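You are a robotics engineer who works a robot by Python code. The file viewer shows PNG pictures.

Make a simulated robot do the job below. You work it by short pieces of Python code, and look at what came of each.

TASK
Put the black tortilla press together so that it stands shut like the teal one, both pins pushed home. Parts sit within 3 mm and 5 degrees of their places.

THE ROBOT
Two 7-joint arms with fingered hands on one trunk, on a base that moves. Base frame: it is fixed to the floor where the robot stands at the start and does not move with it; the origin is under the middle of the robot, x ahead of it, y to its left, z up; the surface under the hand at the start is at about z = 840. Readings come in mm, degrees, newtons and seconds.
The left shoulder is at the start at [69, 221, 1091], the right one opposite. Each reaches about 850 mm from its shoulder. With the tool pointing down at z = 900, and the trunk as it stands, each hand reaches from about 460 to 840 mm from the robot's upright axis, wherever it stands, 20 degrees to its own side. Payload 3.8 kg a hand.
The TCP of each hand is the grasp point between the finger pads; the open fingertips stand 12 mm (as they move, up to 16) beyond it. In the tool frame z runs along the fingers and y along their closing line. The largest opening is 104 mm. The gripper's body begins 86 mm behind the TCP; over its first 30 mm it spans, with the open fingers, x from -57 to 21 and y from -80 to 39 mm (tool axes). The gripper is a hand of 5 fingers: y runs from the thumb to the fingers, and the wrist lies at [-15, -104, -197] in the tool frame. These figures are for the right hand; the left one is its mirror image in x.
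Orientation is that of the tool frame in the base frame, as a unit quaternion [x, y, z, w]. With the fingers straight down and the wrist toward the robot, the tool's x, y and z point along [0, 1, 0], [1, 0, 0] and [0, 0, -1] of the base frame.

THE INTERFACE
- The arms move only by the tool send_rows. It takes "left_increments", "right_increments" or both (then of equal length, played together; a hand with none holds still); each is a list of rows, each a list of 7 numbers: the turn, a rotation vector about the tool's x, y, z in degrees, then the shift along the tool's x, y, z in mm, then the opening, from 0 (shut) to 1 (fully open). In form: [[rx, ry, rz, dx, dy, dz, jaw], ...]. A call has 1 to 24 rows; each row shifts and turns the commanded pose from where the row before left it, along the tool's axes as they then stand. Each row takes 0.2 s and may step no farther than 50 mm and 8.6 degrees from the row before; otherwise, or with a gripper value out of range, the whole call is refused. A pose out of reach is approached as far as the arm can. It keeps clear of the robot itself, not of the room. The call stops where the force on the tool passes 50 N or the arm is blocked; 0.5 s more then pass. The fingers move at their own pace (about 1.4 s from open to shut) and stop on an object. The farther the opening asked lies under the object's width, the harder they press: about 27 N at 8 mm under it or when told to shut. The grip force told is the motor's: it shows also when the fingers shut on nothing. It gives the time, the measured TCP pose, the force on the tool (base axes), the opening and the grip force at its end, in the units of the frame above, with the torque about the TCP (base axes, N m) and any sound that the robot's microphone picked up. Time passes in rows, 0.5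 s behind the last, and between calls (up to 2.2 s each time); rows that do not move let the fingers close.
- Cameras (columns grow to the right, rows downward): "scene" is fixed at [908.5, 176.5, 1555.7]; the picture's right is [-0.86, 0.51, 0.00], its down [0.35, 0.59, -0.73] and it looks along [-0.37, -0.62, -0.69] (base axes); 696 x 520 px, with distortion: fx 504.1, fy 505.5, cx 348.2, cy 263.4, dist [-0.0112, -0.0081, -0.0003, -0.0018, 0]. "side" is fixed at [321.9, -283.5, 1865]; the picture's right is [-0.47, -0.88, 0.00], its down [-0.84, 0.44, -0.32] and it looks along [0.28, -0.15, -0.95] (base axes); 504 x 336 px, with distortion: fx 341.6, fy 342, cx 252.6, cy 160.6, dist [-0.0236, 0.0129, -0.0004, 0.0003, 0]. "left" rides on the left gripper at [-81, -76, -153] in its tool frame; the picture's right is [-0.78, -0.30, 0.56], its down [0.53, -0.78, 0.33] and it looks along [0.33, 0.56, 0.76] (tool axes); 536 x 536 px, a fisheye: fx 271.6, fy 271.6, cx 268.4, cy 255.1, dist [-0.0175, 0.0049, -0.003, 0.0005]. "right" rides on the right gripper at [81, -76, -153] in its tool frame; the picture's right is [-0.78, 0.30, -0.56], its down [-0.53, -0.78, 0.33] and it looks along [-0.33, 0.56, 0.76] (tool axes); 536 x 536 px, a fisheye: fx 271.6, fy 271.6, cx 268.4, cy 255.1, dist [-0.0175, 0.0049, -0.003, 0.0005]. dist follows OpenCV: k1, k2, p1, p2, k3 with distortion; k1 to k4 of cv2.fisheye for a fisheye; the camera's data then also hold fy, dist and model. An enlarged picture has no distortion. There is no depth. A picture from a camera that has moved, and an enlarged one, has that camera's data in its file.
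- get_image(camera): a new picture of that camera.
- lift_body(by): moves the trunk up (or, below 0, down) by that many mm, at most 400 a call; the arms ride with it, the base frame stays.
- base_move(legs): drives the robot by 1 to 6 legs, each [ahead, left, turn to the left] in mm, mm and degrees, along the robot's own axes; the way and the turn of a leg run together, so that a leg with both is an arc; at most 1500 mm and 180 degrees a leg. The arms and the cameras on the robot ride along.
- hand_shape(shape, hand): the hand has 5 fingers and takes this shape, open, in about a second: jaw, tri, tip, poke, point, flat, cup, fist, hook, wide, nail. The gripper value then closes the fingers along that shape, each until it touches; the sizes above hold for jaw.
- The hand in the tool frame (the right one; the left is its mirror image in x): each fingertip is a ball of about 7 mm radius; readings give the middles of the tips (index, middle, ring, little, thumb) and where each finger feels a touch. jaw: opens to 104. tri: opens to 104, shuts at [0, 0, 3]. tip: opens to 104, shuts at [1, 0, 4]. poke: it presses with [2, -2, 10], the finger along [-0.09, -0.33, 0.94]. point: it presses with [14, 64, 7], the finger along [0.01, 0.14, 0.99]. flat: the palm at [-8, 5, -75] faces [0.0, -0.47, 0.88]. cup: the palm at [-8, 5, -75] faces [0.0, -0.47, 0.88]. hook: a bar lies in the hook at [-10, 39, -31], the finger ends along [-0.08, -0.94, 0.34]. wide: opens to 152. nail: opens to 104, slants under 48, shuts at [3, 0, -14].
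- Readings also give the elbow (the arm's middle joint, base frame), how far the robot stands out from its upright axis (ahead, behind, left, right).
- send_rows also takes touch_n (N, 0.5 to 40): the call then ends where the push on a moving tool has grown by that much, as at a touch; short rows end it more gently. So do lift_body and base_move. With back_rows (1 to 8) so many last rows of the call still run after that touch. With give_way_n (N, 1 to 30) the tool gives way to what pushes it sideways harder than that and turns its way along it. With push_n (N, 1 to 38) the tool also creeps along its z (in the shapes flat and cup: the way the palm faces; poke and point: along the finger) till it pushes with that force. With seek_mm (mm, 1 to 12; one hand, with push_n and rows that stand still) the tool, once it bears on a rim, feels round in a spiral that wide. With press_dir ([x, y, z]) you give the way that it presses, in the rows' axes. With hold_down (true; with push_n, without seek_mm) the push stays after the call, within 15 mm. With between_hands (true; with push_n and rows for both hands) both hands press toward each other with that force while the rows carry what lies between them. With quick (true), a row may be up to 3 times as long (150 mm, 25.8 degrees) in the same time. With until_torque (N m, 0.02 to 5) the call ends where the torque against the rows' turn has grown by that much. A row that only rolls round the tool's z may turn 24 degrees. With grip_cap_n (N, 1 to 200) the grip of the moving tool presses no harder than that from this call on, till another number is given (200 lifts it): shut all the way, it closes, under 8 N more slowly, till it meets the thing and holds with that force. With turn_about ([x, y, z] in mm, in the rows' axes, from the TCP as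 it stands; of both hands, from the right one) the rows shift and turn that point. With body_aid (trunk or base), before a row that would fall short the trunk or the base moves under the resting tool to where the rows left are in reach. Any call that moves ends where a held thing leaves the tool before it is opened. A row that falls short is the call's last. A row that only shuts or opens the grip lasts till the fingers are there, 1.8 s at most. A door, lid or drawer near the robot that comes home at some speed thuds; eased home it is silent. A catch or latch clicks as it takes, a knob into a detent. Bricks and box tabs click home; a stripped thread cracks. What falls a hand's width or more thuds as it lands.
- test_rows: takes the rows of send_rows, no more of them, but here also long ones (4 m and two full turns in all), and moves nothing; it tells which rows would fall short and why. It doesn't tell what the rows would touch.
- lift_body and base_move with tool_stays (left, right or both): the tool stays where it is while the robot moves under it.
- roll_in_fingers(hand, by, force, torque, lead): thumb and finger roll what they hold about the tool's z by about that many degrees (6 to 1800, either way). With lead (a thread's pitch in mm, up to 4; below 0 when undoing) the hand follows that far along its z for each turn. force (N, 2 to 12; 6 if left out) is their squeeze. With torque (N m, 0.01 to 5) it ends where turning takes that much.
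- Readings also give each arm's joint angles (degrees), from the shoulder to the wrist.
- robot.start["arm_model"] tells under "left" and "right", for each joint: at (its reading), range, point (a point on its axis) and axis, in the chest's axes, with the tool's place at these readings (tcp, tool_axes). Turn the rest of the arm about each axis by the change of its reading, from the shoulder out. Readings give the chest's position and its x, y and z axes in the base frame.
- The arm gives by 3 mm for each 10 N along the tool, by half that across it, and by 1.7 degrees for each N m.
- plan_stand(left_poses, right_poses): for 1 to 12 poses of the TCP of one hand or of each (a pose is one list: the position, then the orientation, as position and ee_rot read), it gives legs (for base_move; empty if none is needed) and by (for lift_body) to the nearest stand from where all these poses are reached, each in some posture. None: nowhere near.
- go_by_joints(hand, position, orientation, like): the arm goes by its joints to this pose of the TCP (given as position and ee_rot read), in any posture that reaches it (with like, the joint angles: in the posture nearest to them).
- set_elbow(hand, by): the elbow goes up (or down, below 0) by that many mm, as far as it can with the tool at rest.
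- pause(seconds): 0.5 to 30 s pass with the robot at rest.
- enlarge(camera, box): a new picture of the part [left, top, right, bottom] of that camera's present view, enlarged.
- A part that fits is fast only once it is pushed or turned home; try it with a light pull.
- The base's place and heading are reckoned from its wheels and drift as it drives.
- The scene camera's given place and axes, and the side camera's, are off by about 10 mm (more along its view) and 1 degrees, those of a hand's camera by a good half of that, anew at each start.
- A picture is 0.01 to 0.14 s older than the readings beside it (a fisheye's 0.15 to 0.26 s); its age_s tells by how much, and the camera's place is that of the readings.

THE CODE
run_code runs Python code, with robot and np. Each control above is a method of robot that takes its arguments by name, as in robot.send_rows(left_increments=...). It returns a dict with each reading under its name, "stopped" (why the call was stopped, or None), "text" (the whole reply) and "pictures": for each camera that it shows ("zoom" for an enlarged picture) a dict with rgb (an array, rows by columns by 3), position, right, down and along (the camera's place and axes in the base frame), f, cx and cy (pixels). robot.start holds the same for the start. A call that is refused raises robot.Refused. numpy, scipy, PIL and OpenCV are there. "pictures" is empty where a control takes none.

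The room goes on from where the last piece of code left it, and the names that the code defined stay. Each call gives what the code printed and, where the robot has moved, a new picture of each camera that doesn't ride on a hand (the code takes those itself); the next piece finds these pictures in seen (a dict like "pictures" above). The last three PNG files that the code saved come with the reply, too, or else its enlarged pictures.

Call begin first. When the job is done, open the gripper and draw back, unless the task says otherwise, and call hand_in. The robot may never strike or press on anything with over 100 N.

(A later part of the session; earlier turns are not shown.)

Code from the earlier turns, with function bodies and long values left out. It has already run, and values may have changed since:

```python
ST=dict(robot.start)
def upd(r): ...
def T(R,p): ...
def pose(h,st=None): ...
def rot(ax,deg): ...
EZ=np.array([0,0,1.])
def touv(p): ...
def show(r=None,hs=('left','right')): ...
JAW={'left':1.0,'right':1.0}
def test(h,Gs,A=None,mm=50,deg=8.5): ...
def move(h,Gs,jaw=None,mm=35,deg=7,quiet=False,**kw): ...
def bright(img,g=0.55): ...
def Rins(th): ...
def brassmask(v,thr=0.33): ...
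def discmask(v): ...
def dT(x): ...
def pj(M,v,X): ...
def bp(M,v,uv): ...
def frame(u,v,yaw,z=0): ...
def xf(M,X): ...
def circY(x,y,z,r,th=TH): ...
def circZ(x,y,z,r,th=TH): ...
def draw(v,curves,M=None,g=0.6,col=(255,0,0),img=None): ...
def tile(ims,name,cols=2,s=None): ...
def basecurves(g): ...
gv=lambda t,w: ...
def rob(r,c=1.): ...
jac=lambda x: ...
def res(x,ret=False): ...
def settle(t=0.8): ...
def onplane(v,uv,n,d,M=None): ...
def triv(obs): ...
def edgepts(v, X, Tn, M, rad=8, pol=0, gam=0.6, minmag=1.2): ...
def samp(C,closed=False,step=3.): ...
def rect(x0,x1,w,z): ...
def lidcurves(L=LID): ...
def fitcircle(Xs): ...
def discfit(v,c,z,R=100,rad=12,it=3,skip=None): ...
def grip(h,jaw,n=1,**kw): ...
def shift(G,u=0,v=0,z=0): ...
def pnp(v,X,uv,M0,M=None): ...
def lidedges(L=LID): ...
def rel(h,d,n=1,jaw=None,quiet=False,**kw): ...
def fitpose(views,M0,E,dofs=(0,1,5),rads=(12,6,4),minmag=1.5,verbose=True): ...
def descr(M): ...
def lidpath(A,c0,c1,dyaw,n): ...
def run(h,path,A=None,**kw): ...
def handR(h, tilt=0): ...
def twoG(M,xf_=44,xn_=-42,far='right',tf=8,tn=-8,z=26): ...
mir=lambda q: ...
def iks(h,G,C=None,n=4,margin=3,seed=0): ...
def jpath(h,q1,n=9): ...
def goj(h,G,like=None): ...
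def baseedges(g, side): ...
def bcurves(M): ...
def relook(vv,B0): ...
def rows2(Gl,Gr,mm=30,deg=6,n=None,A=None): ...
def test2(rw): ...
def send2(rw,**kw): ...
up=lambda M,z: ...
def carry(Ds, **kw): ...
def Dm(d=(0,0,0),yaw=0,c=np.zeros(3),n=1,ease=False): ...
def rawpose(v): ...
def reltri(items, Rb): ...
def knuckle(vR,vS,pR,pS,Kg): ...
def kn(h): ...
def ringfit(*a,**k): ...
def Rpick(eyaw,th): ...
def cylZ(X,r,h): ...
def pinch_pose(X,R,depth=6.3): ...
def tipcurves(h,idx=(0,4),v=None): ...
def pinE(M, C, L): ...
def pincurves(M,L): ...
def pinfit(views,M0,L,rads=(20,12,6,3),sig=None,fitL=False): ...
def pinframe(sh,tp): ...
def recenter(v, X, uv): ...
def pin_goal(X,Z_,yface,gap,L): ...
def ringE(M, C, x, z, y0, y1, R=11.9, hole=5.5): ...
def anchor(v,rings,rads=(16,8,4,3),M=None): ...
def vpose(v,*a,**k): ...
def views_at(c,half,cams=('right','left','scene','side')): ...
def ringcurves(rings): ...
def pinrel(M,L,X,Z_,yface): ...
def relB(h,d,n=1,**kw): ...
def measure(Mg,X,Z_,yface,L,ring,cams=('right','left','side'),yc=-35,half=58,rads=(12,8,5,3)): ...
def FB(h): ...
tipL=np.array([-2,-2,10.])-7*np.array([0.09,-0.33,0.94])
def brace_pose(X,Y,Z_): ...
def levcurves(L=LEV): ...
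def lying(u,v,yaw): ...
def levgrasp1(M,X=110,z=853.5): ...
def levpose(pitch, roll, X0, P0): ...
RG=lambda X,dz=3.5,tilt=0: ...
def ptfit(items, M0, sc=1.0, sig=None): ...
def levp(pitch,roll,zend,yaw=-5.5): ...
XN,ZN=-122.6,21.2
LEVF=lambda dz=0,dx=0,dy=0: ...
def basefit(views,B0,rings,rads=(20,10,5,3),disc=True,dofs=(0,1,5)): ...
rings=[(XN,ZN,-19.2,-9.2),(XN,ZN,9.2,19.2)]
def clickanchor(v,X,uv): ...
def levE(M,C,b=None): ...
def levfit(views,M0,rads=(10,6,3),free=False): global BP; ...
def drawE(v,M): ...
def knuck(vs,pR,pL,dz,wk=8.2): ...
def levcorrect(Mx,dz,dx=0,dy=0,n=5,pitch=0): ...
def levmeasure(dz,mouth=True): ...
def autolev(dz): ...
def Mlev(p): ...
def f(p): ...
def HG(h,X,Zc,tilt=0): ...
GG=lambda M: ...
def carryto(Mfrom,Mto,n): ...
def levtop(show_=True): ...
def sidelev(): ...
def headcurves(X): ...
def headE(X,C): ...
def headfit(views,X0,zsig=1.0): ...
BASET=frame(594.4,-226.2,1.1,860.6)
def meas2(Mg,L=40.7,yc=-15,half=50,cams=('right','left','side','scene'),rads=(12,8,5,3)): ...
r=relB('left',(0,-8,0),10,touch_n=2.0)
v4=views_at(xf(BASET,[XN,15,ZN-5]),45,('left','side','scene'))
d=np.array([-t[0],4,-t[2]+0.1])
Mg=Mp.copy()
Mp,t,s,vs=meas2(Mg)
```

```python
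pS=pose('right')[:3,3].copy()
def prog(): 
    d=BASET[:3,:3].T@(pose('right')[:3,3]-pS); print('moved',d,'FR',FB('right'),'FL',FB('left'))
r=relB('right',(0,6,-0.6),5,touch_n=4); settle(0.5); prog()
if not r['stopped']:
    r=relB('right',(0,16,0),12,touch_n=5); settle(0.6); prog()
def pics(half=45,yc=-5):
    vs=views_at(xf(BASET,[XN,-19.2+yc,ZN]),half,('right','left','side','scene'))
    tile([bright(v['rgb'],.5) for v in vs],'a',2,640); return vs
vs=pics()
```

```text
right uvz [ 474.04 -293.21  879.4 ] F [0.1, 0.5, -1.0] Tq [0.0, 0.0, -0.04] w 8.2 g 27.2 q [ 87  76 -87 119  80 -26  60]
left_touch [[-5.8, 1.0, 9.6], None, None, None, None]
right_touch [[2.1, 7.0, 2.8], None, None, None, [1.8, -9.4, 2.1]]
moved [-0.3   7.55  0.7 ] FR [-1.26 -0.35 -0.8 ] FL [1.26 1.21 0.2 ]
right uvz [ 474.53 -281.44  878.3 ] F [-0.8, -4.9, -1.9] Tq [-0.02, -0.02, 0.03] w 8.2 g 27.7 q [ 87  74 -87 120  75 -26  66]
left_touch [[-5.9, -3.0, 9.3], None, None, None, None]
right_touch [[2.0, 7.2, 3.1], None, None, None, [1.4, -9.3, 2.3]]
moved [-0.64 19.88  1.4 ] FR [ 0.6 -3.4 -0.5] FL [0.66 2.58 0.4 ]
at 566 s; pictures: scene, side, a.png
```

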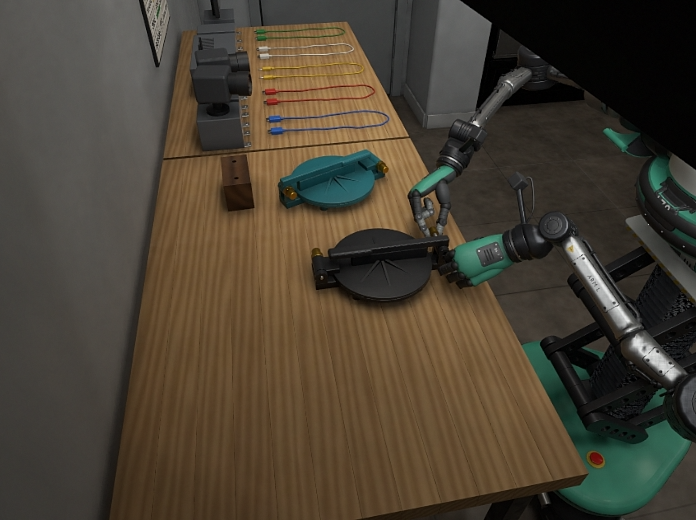

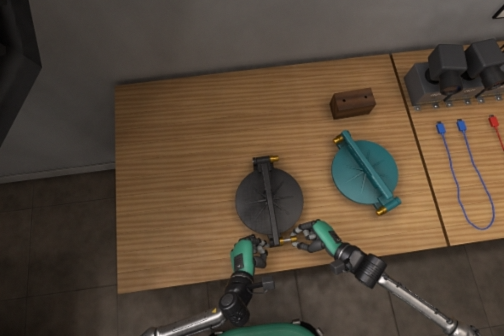

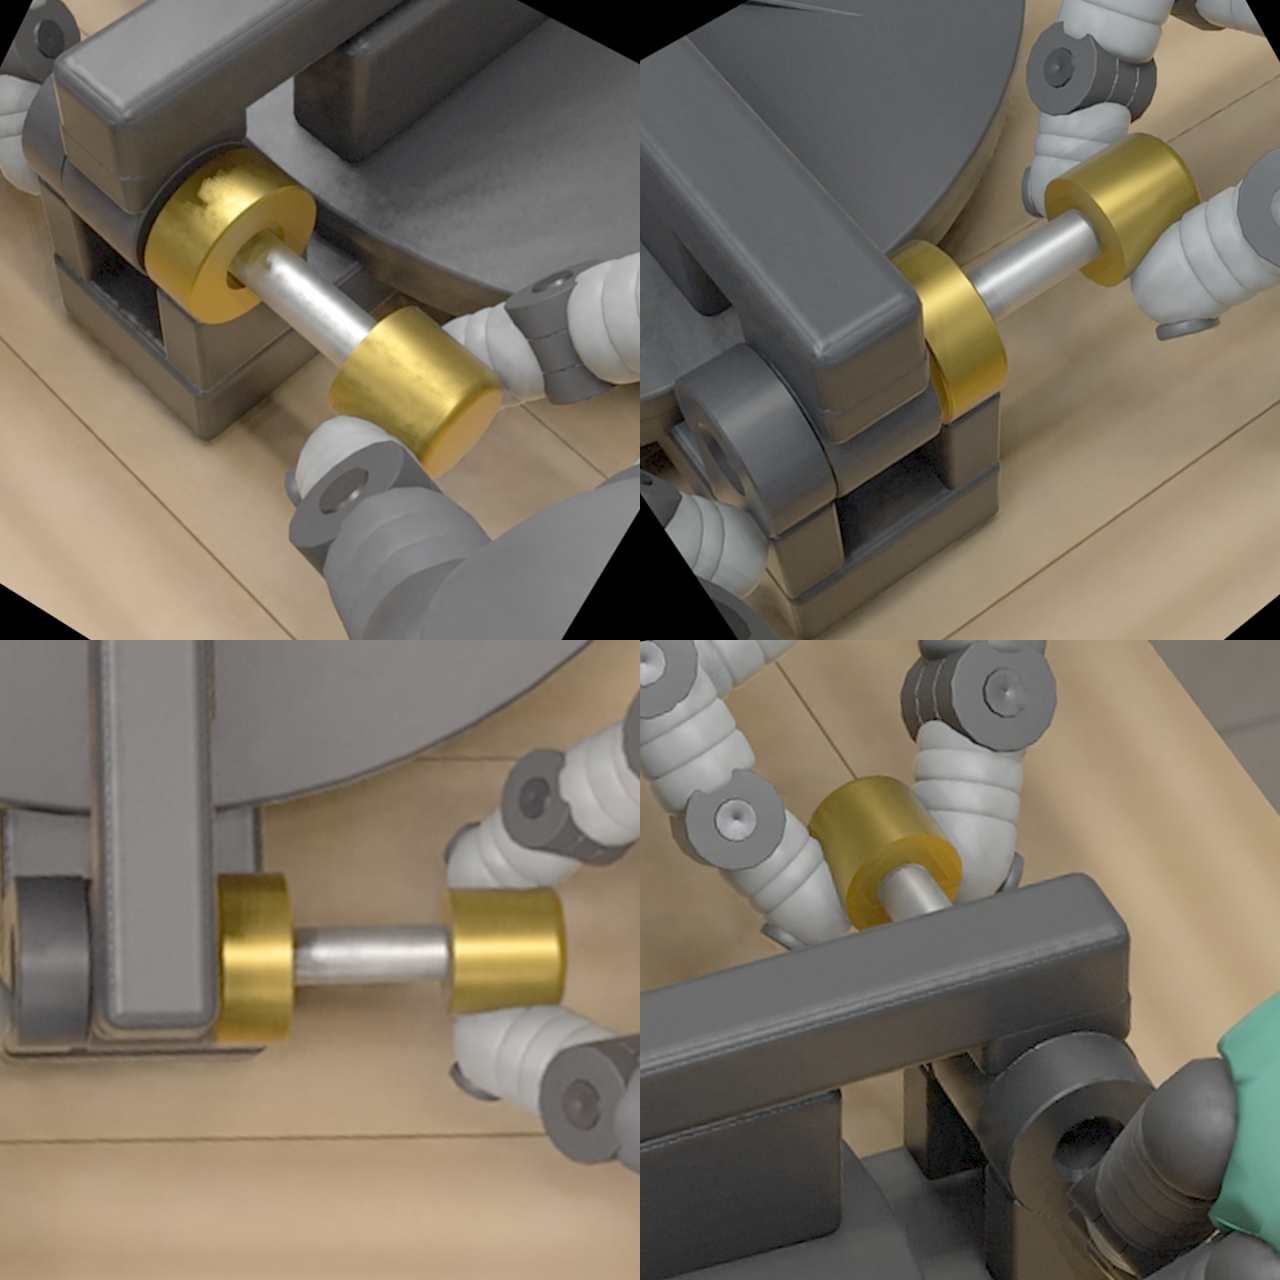

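```python
r=relB('right',(0,14,0),12,touch_n=11); settle(0.6); prog(); vs=pics(yc=5)
```

```text
STOPPED: stopped in row 11 (right hand): the force on the tool changed by as much as was asked; the commanded pose now lies on the row's line, as far along as the tool got
right uvz [ 474.03 -271.24  869.5 ] F [-1.0, 1.7, -14.6] Tq [0.06, -0.03, -0.06] w 6.2 g 27.3 q [ 86  72 -87 120  70 -27  70]
left_touch [[-10.1, -9.9, 7.8], None, None, None, None]
right_touch [[4.0, 2.8, -5.0], None, None, None, [2.2, -7.5, -8.0]]
moved [ 0.18 29.33 -8.8 ] FR [ -2.14   0.92 -18.2 ] FL [-0.17  0.47 -0.6 ]
at 570 s; pictures: scene, side, a.png
```

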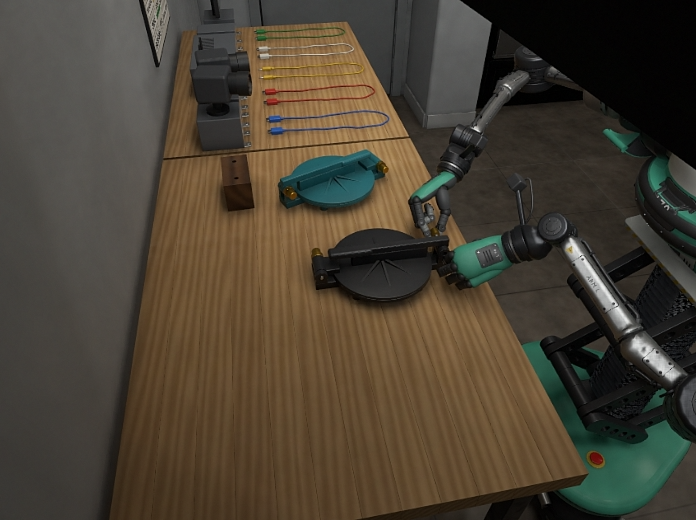

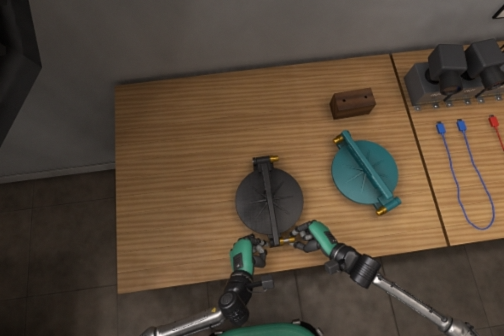

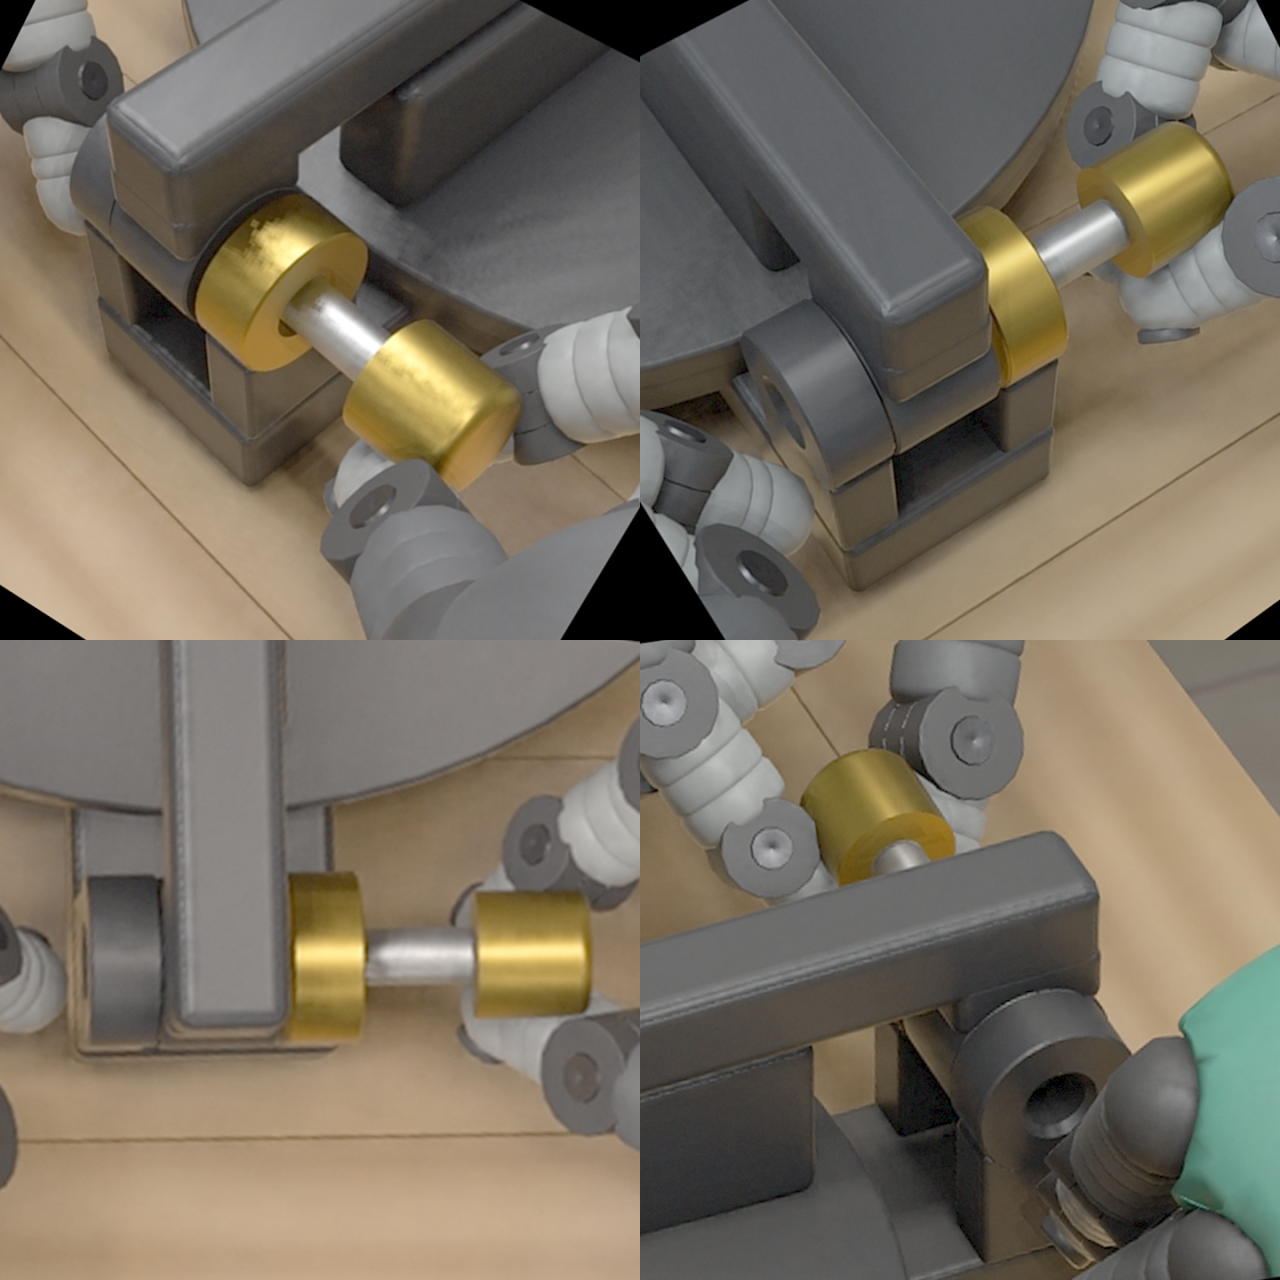

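```python
for j in (0.12,0.2,0.36):
    grip('right',j,2)
settle(0.6); prog(); vs=pics(yc=5)
```

```text
right uvz [ 473.71 -271.25  869.1 ] F [0.7, 0.0, -0.5] Tq [0.01, 0.01, 0.0] w 13.1 g 0.0 q [ 86  72 -87 120  69 -27  71]
right_touch [[4.6, 4.8, -4.7], None, None, None, None]
   tips [[1.3, 4.9, 1.8], [-9.7, -1.6, -59.4], [-25.7, -4.2, -66.0], [-36.4, -5.3, -70.8], [-1.7, -10.1, 0.1]]
right uvz [ 473.6  -271.51  869.2 ] F [0.6, -0.8, 0.1] Tq [0.0, -0.03, 0.02] w 22.2 g 0.0 q [ 86  72 -87 120  69 -27  71]
   tips [[0.1, 18.1, 4.4], [-8.2, -4.3, -47.2], [-25.3, -7.3, -56.2], [-35.9, -8.2, -62.0], [-0.3, -17.3, 3.1]]
right uvz [ 472.61 -272.    869.2 ] F [-2.6, 1.6, 0.7] Tq [-0.01, -0.03, 0.02] w 35.3 g 0.1 q [ 86  72 -87 120  69 -27  71]
right_touch [[3.0, 27.8, 9.1], None, None, None, None]
   tips [[0.1, 24.0, 3.9], [-8.1, -3.7, -47.3], [-25.3, -7.3, -56.2], [-35.9, -8.2, -62.0], [-1.5, -26.1, 3.7]]
moved [-1.7  28.65 -9.1 ] FR [-4.45 -1.51  1.9 ] FL [-0.57  0.11 -0.5 ]
at 575 s; pictures: scene, side, a.png
```

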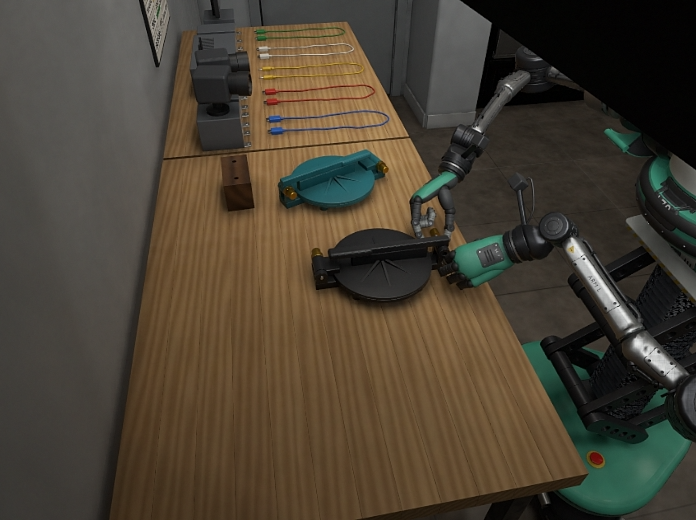

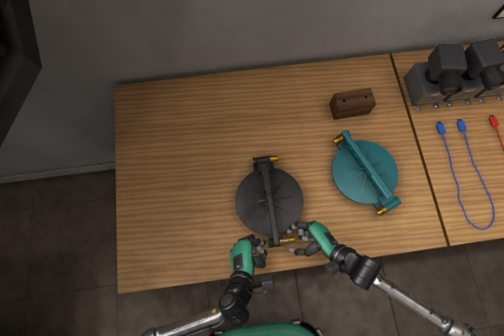

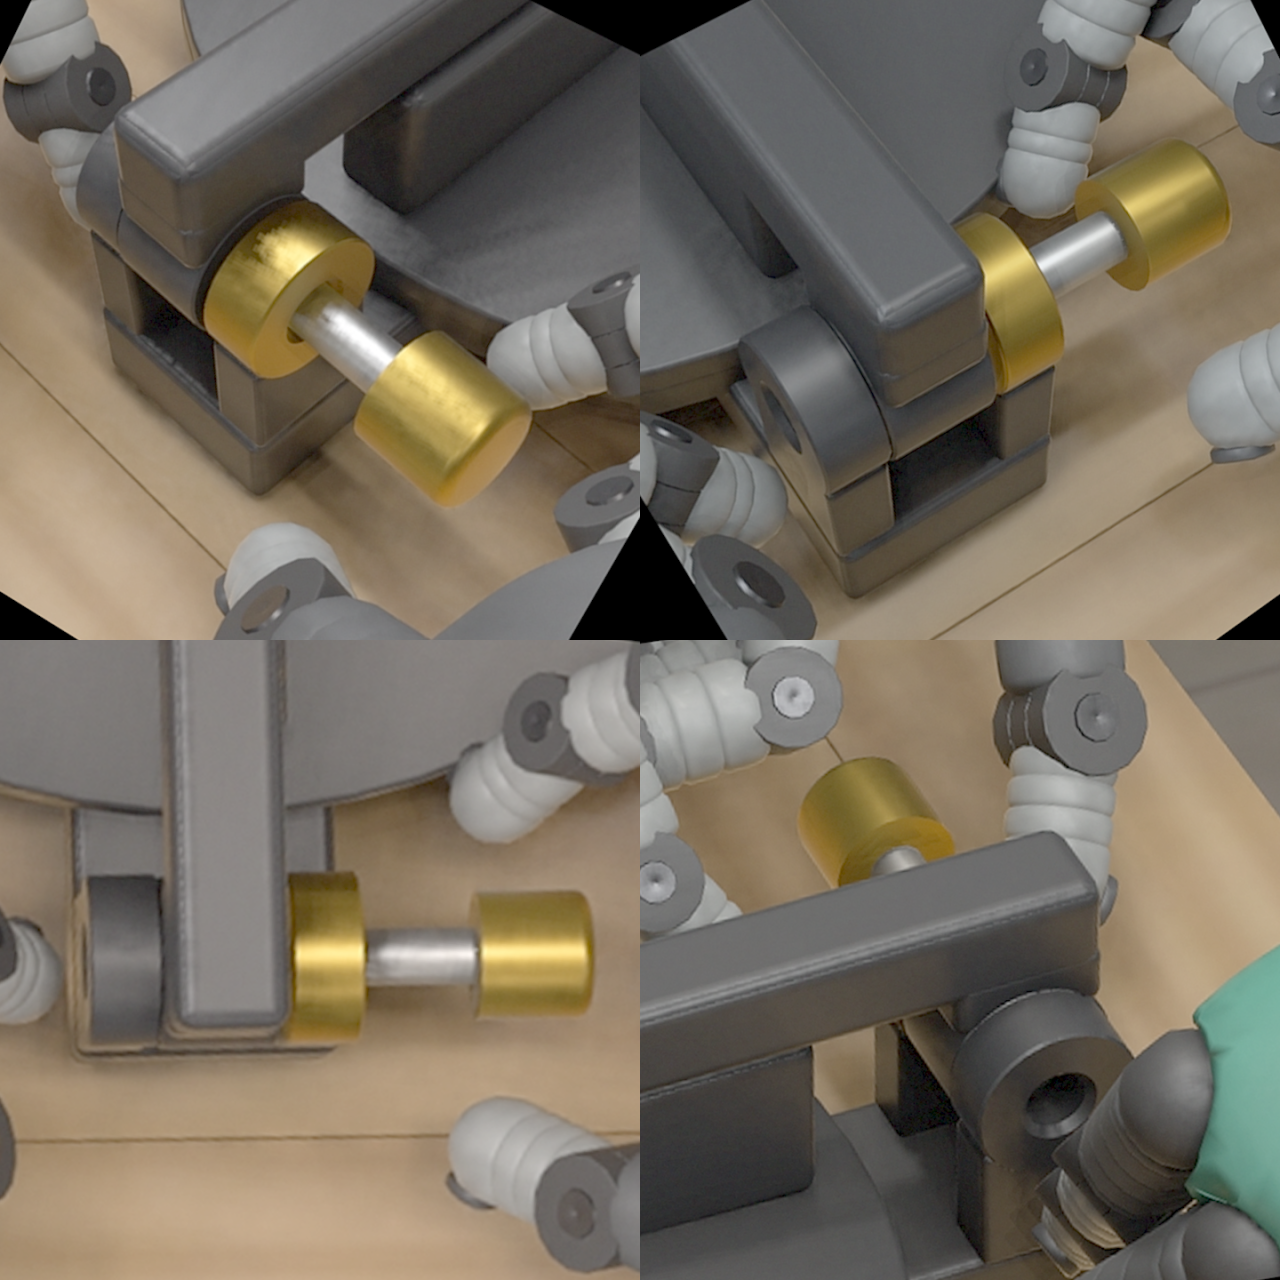

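```python
relB('right',(-3,-3,5),2); relB('right',(0,-12,14),3,touch_n=4); relB('right',(0,-25,45),4,touch_n=5); settle(0.4)
r=upd(robot.hand_shape(shape='poke',hand='right')); JAW['right']=1.0; grip('right',1.0,2)
tipR=np.array(ST['right_fingertips'][0]); print(tipR)
RPu=rot(EZ,1.1-18)@Rins(40)
tipR=np.array([2.6,0.3,3.4])
def push_pose(X,Y,Z_): return T(RPu,xf(BASET,[X,Y,Z_])-RPu@tipR)
Gp=push_pose(XN,-19.2-16.5-15.5-7-12,ZN)
test('right',[up(Gp,40),Gp,push_pose(XN,-19.2-15.5-4,ZN)])
vs=pics(yc=0)
```

```text
right uvz [ 471.85 -274.76  879.4 ] F [0.5, -0.1, 0.1] Tq [0.0, -0.01, 0.02] w 39.1 g 0.1 q [ 86  74 -86 121  72 -28  69]
right uvz [ 471.66 -287.05  893.2 ] F [0.6, 0.6, 0.6] Tq [-0.01, -0.03, -0.03] w 37.0 g 0.2 q [ 88  76 -85 121  78 -29  64]
right uvz [ 472.92 -311.43  937.7 ] F [0.3, -0.4, 0.6] Tq [0.01, 0.03, 0.01] w 37.0 g 0.0 q [ 91  79 -80 120  90 -34  56]
Traceback (most recent call last):
  File "code143", line 1, in <module>
    relB('right',(-3,-3,5),2); relB('right',(0,-12,14),3,touch_n=4); relB('right',(0,-25,45),4,touch_n=5); settle(0.4)
                                                                                                           ~~~~~~^^^^^
  File "code21", line 2, in settle
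    def settle(t=0.8): return upd(robot.pause(seconds=t))
                                  ~~~~~~~~~~~^^^^^^^^^^^
Refused: 0.4 is not a number from 0.5 to 30
at 580 s; pictures: scene, side
```

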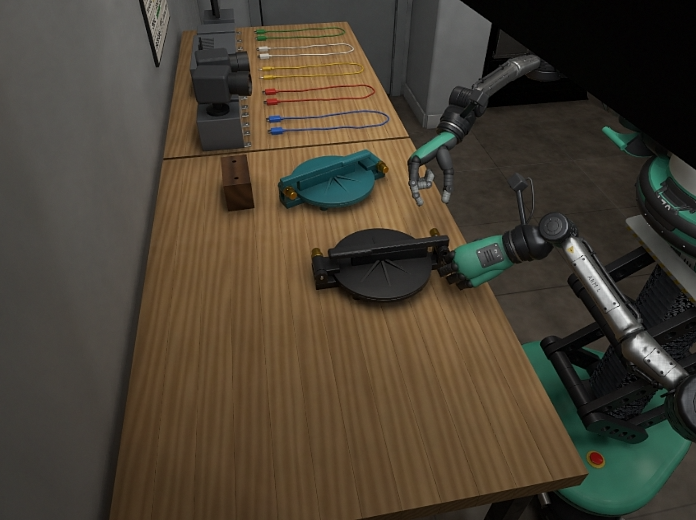

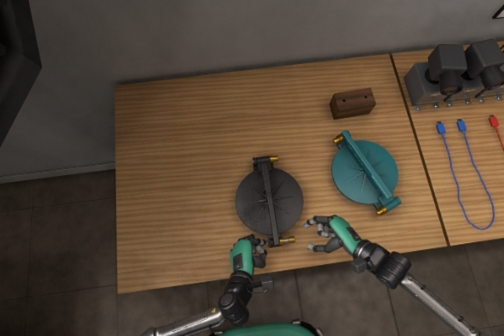

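```python
r=upd(robot.hand_shape(shape='poke',hand='right')); JAW['right']=1.0; grip('right',1.0,2)
RPu=rot(EZ,1.1-18)@Rins(40)
tipR=np.array([2.6,0.3,3.4])
def push_pose(X,Y,Z_): return T(RPu,xf(BASET,[X,Y,Z_])-RPu@tipR)
Gp=push_pose(XN,-19.2-16.5-15.5-7-12,ZN)
ok=test('right',[up(Gp,40),Gp,push_pose(XN,-19.2-15.5-4,ZN)])
if ok:
    move('right',[up(Gp,40)]); move('right',[Gp],mm=8,touch_n=3); settle(0.8); print(touv(ST['right_elbow']),ST['right_fingertips'])
vs=pics(half=55,yc=-5)
```

```text
right uvz [ 473.18 -311.54  937.7 ] F [-0.4, 0.9, 0.7] Tq [-0.03, -0.01, -0.01] w 0.0 g 0.1 q [ 91  79 -80 120  90 -34  56]
   tips [[1.4, 1.0, 2.1], [-8.9, -3.9, -46.9], [-25.8, -6.8, -54.5], [-37.3, -7.9, -62.4], [6.1, -2.5, -41.4]]
right 4 rows: every row is in reach
right uvz [ 471.79 -303.51  923.7 ] F [0.0, -0.2, 0.6] Tq [0.02, -0.06, -0.01] w 0.0 g 0.1 q [ 85  81 -81 130  50 -33 103]
   err [-0.15  0.76 -1.71] 0.09
right uvz [ 469.71 -302.27  881.7 ] F [0.2, -0.3, -0.6] Tq [0.03, 0.01, -0.01] w 0.0 g 0.1 q [ 79  80 -83 128  39 -29 109]
   err [ 1.93 -0.47  0.29] 0.12
[  91.69 -651.79 1057.1 ] [[2.2, 0.0, 3.6], [-8.9, -3.9, -46.9], [-25.8, -6.8, -54.5], [-37.3, -7.9, -62.4], [6.1, -2.5, -41.4]]
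at 586 s; pictures: scene, side, a.png
```

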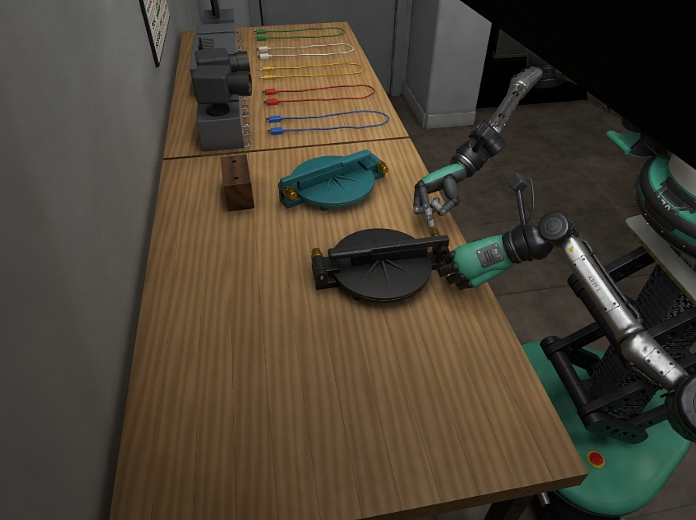

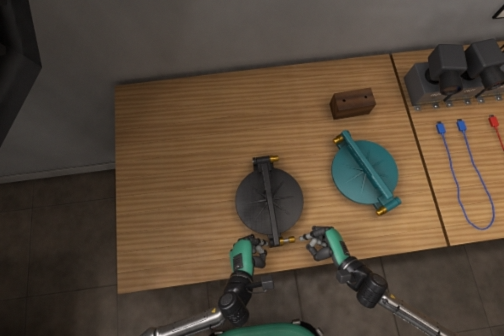

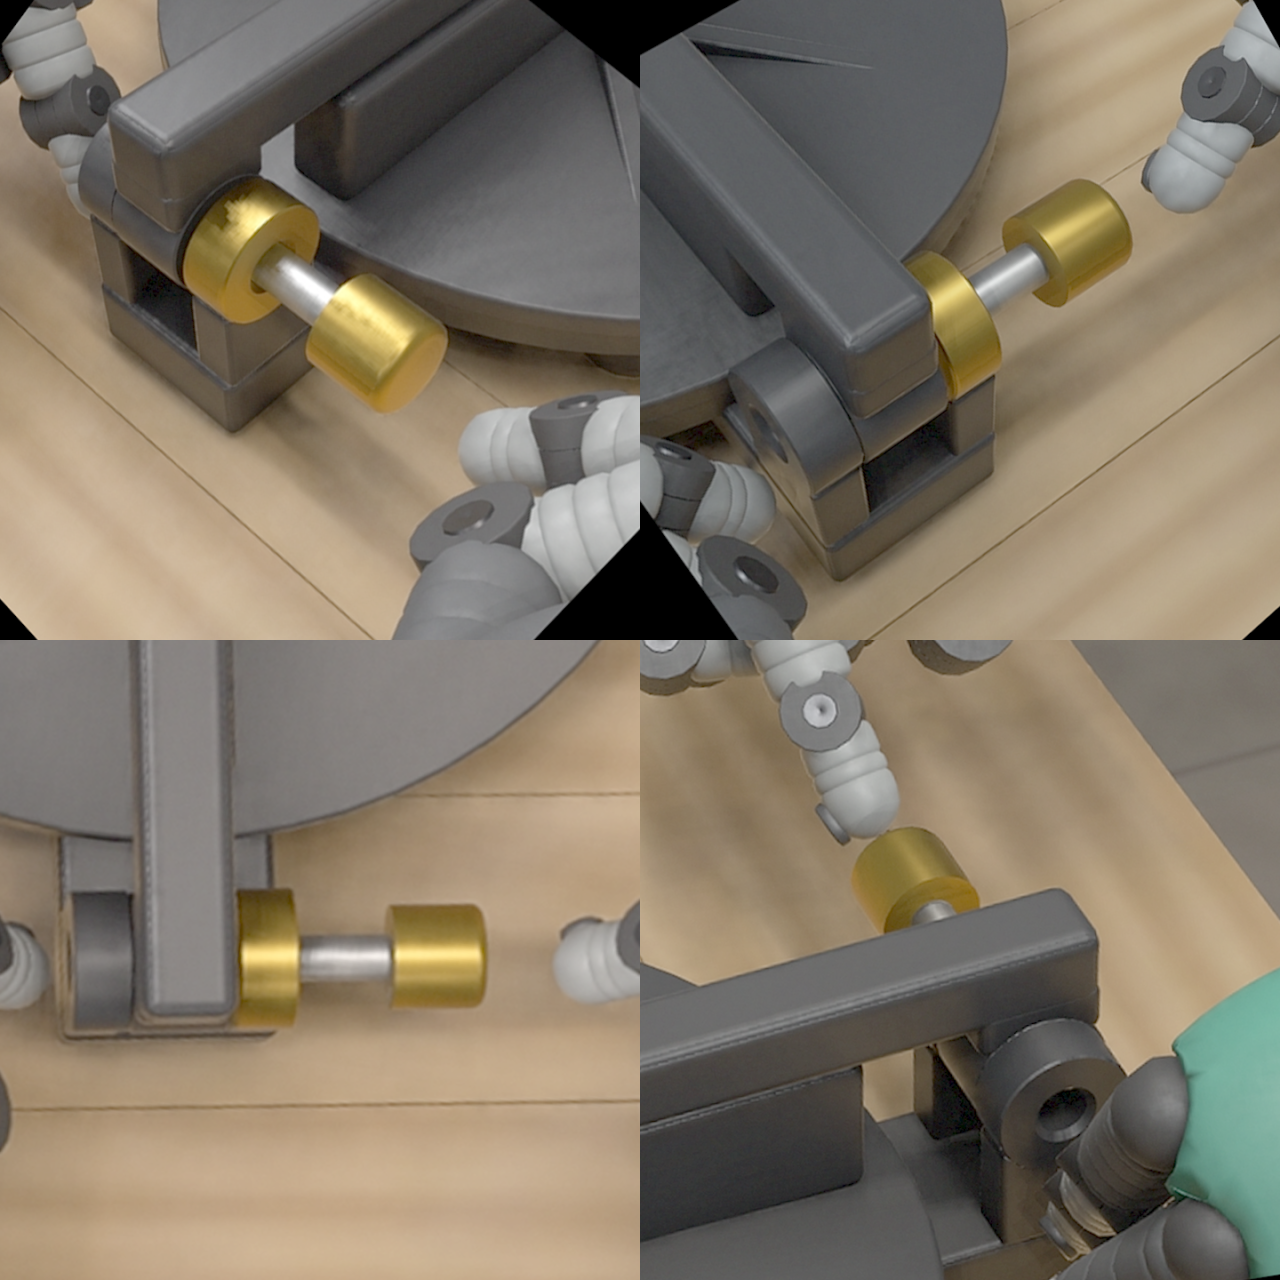

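```python
r=relB('left',(0,-6,0),8,touch_n=2.0); settle(0.6); print(FB('left'),xf(np.linalg.inv(BASET),xf(pose('left'),tipL))-[XN,0,ZN])
relB('right',(1.8,8,0.5),4,touch_n=3)
r=relB('right',(0,7,0),8,touch_n=3); settle(0.6)
pS=pose('right')[:3,3].copy(); prog()
vs=pics(half=45,yc=2)
```

```text
STOPPED: stopped in row 8 (left hand): the force on the tool changed by as much as was asked; the commanded pose now lies on the row's line, as far along as the tool got
left uvz [ 469.33 -200.16  869.8 ] F [-0.2, 1.4, 0.6] Tq [-0.01, 0.02, -0.02] w 0.0 g 0.1 q [ 63  31 -65 120  20 -76 108]
left_touch [[-8.0, -1.0, 8.0], None, None, None, None]
[ 1.14  1.26 -0.7 ] [ -0.26  24.45 -13.06]
right uvz [ 472.15 -295.54  882.1 ] F [0.3, -0.4, 0.9] Tq [-0.02, 0.0, 0.0] w 0.0 g 0.0 q [ 79  78 -82 128  38 -30 110]
left_touch [[-7.1, -0.9, 5.6], None, None, None, None]
right uvz [ 471.62 -288.89  882.4 ] F [-0.3, -1.6, 0.2] Tq [-0.02, 0.01, -0.01] w 0.0 g 0.0 q [ 79  78 -82 129  36 -31 112]
left_touch [[-6.7, -0.9, 6.4], None, None, None, None]
right_touch [[5.1, 2.1, 10.4], None, None, None, None]
moved [0. 0. 0.] FR [ 0.56 -2.14  0.9 ] FL [ 1.08  0.82 -0.6 ]
at 592 s; pictures: scene, side, a.png
```

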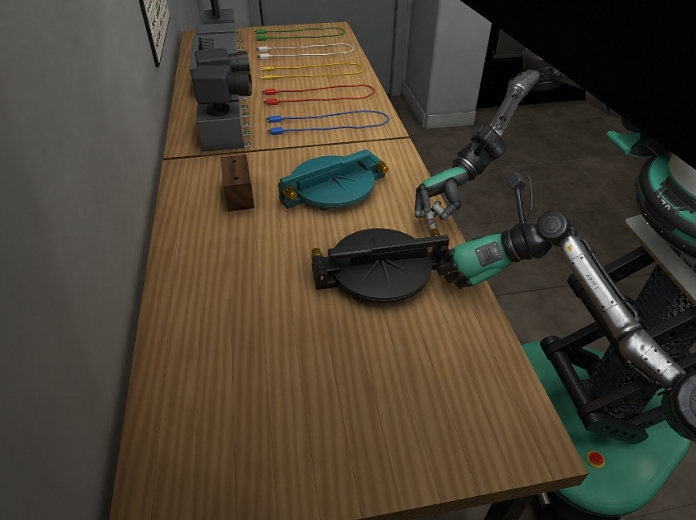

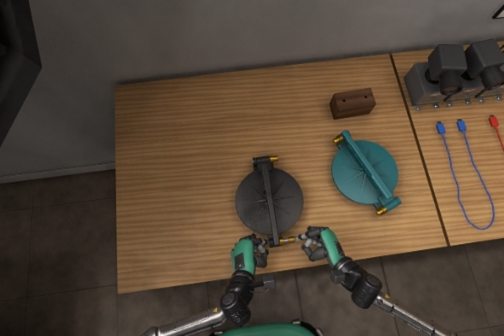

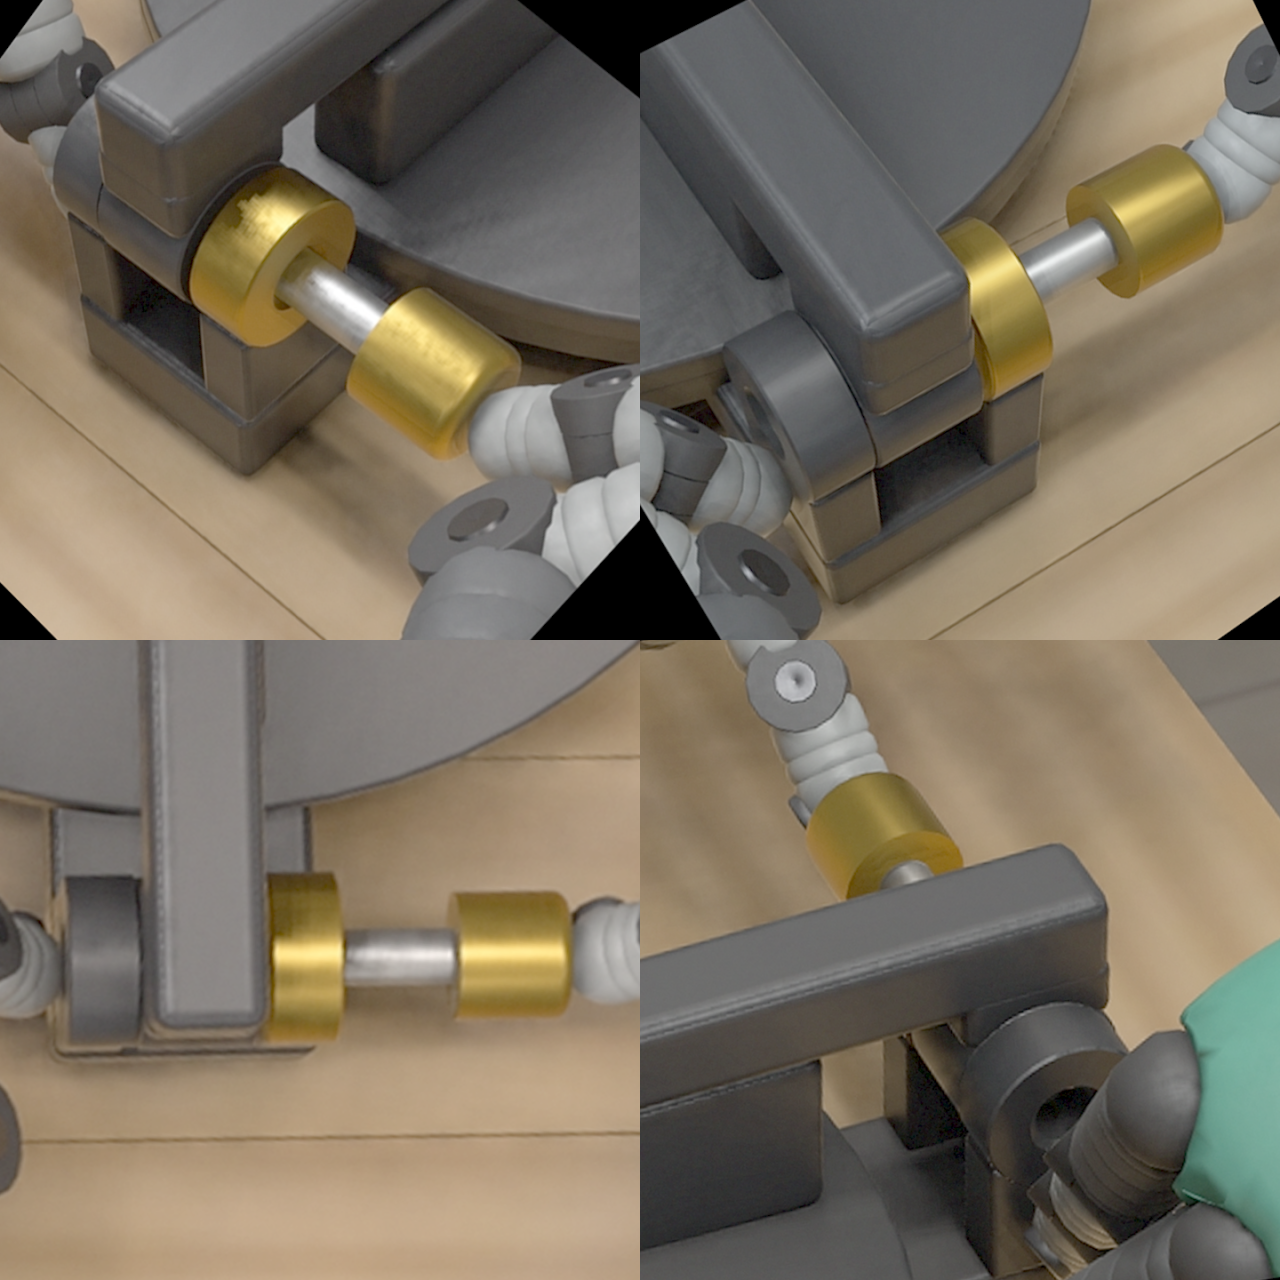

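```python
def push2(dr,dl,n=3,dzr=0):
    rw={}
    for h,d in(('right',[0,dr,dzr]),('left',[0,-dl,0])):
        dd=pose(h)[:3,:3].T@BASET[:3,:3]@np.array(d,float)/n
        rw[h+'_increments']=[[0,0,0,*[float(a) for a in dd],JAW[h]]]*n
    r=upd(robot.send_rows(**rw)); 
    print('   ',r['stopped'],{k:r[k] for k in r if 'heard' in k or 'touch' in k}); prog(); return r
for dr,dl in((2.5,1.2),(2.5,1.2),(2.5,0.6),(2.5,0)):
    r=push2(dr,dl)
    if r['stopped'] or abs(FB('right')[1])>17 or abs(FB('right')[2])>8: break
settle(0.5); prog(); vs=pics(half=45,yc=2)
```

```text
None {'left_touch': [[-6.0, 2.1, 9.6], None, None, None, None], 'right_touch': [[4.7, 4.5, 10.1], None, None, None, None]}
moved [0.52 0.62 0.1 ] FR [ 0.17 -5.15 -0.1 ] FL [ 0.45  4.31 -0.9 ]
    None {'left_touch': [[-5.3, 3.0, 8.6], None, None, None, None], 'right_touch': [[5.0, 5.0, 10.3], None, None, None, None]}
moved [-0.62  0.84  0.4 ] FR [ -1.65 -11.24   0.  ] FL [-1.07  5.57 -1.7 ]
    None {'left_touch': [[-5.6, 2.2, 9.0], None, None, None, None], 'right_touch': [[4.5, 4.4, 11.6], None, None, None, None]}
moved [0.44 2.29 1.3 ] FR [  0.41 -12.52  -1.  ] FL [-2.23  6.42  0.3 ]
    None {'left_touch': [[-5.7, 3.9, 8.8], None, None, None, None], 'right_touch': [[4.8, 2.8, 8.4], None, None, None, None]}
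moved [ 0.81  6.25 -0.1 ] FR [ 1.86 -8.9  -0.5 ] FL [-1.35  5.47  0.6 ]
moved [ 0.94  6.19 -0.2 ] FR [ 1.46 -9.26 -0.5 ] FL [-0.47  4.51  0.3 ]
at 597 s; pictures: scene, side, a.png
```

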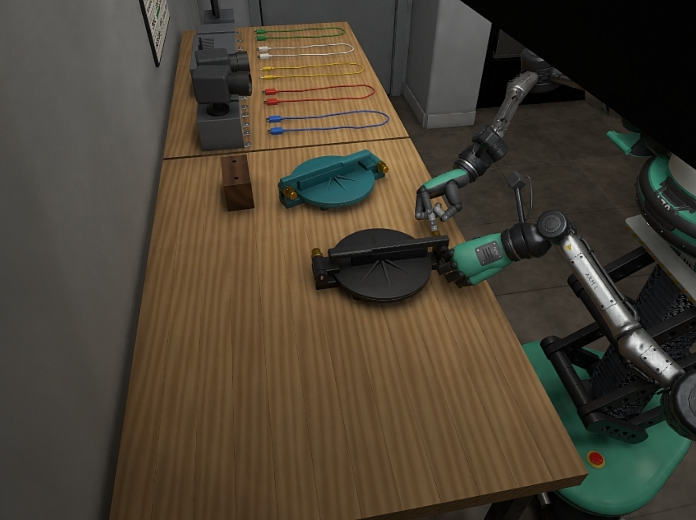

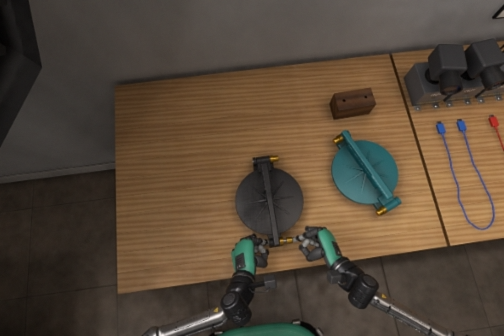

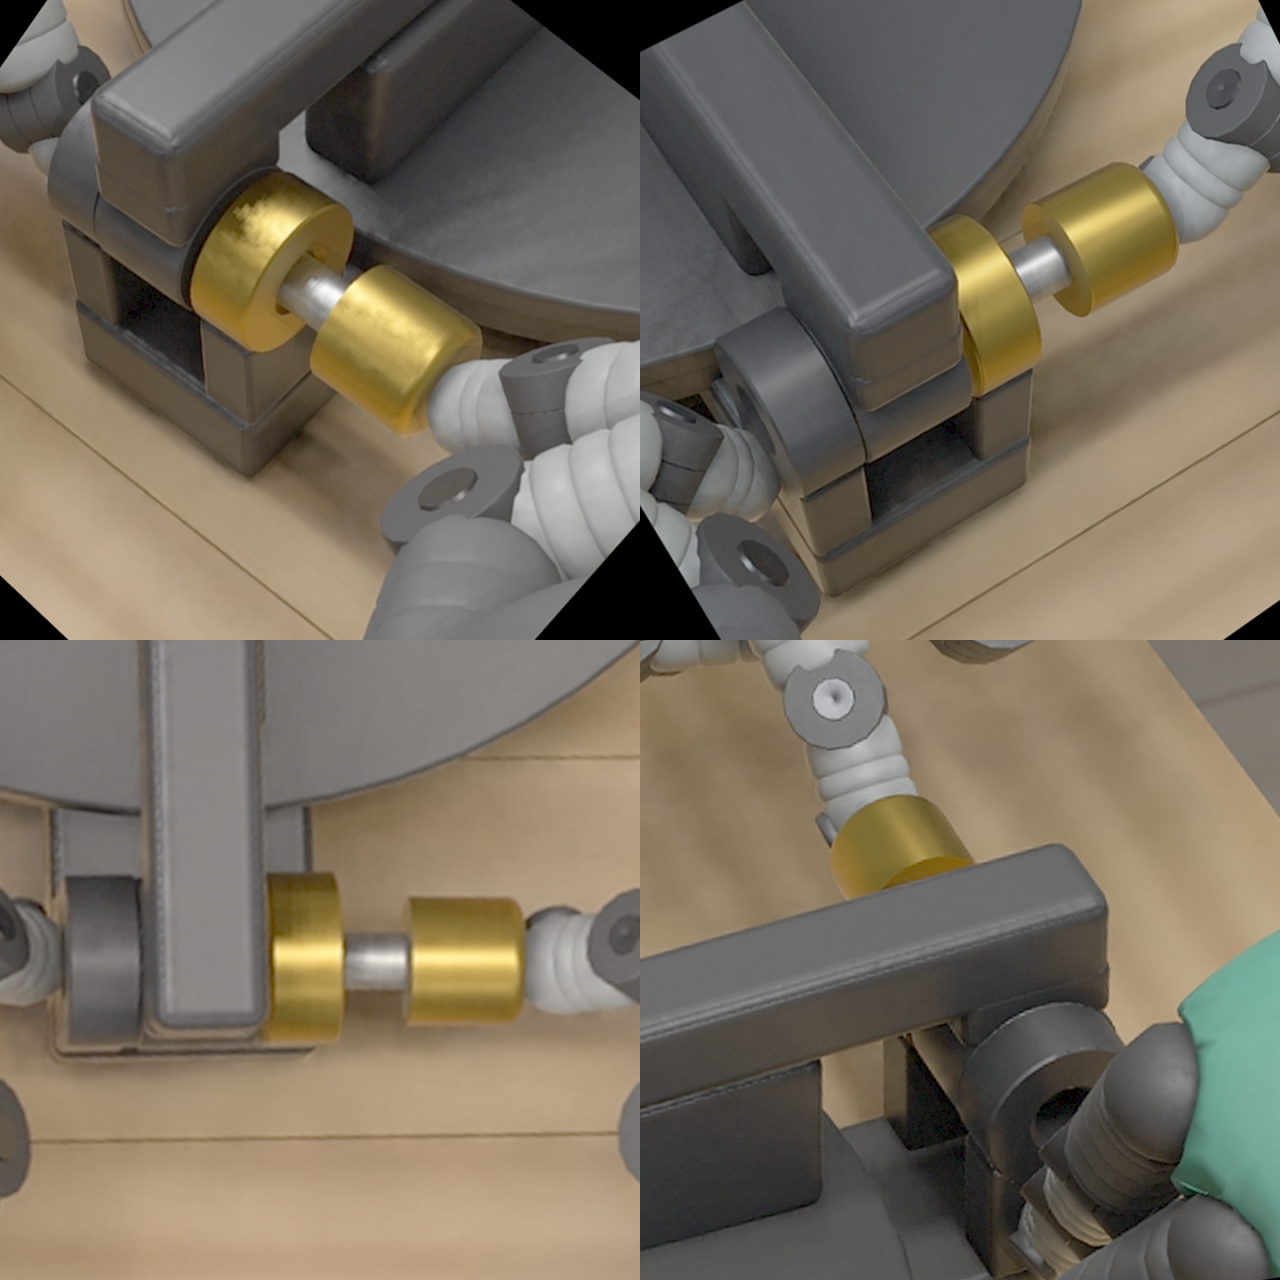

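```python
for dr,dl in((2.5,0.6),(2.5,0.4),(2.5,0.3),(2.0,0.3),(1.5,0.3),(1.0,0.3)):
    r=push2(dr,dl)
    if r['stopped'] or abs(FB('right')[1])>17 or abs(FB('right')[2])>8 or any('heard' in k for k in r): break
settle(0.5); prog(); vs=pics(half=45,yc=8)
```

```text
None {'left_touch': [[-5.5, 4.7, 8.8], None, None, None, None], 'right_touch': [[5.2, 1.7, 8.3], None, None, None, None]}
moved [ 1.14  9.14 -0.6 ] FR [ 1.27 -8.16 -0.4 ] FL [-1.68  6.09  0.9 ]
    None {'left_touch': [[-4.4, 4.8, 9.5], None, None, None, None], 'right_touch': [[4.8, 2.0, 8.8], None, None, None, None]}
moved [ 1.47 12.35  0.3 ] FR [ 1.6  -9.95 -0.6 ] FL [-0.34  6.79 -0.3 ]
    None {'left_touch': [[-5.5, 5.2, 9.2], None, None, None, None], 'right_touch': [[4.8, 5.1, 9.5], None, None, None, None]}
moved [-0.39 14.22 -0.5 ] FR [-2.52 -9.75  1.  ] FL [-0.16  8.35 -0.3 ]
    None {'left_touch': [[-4.0, 6.7, 10.4], None, None, None, None], 'right_touch': [[3.6, 6.1, 9.7], None, None, None, None]}
moved [-1.14 15.12  0.5 ] FR [ -5.03 -13.96   0.5 ] FL [-0.05  8.6  -0.3 ]
    None {'left_touch': [[-5.4, 4.8, 9.5], None, None, None, None], 'right_touch': [[3.9, 6.1, 10.1], None, None, None, None]}
moved [-1.94 15.57  1.6 ] FR [ -4.11 -12.99   0.7 ] FL [-0.63  9.03 -1.9 ]
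    None {'left_touch': [[-4.6, 6.4, 9.9], None, None, None, None], 'right_touch': [[4.5, 5.7, 11.0], None, None, None, None], 'heard': 'snap'}
moved [-2.94 15.96  0.6 ] FR [ -3.55 -13.64   1.7 ] FL [-1.8 10.2 -1.4]
moved [-2.7  16.47  0.5 ] FR [ -3.04 -12.71   1.3 ] FL [-1.05 10.79 -1.3 ]
at 603 s; pictures: scene, side, a.png
```

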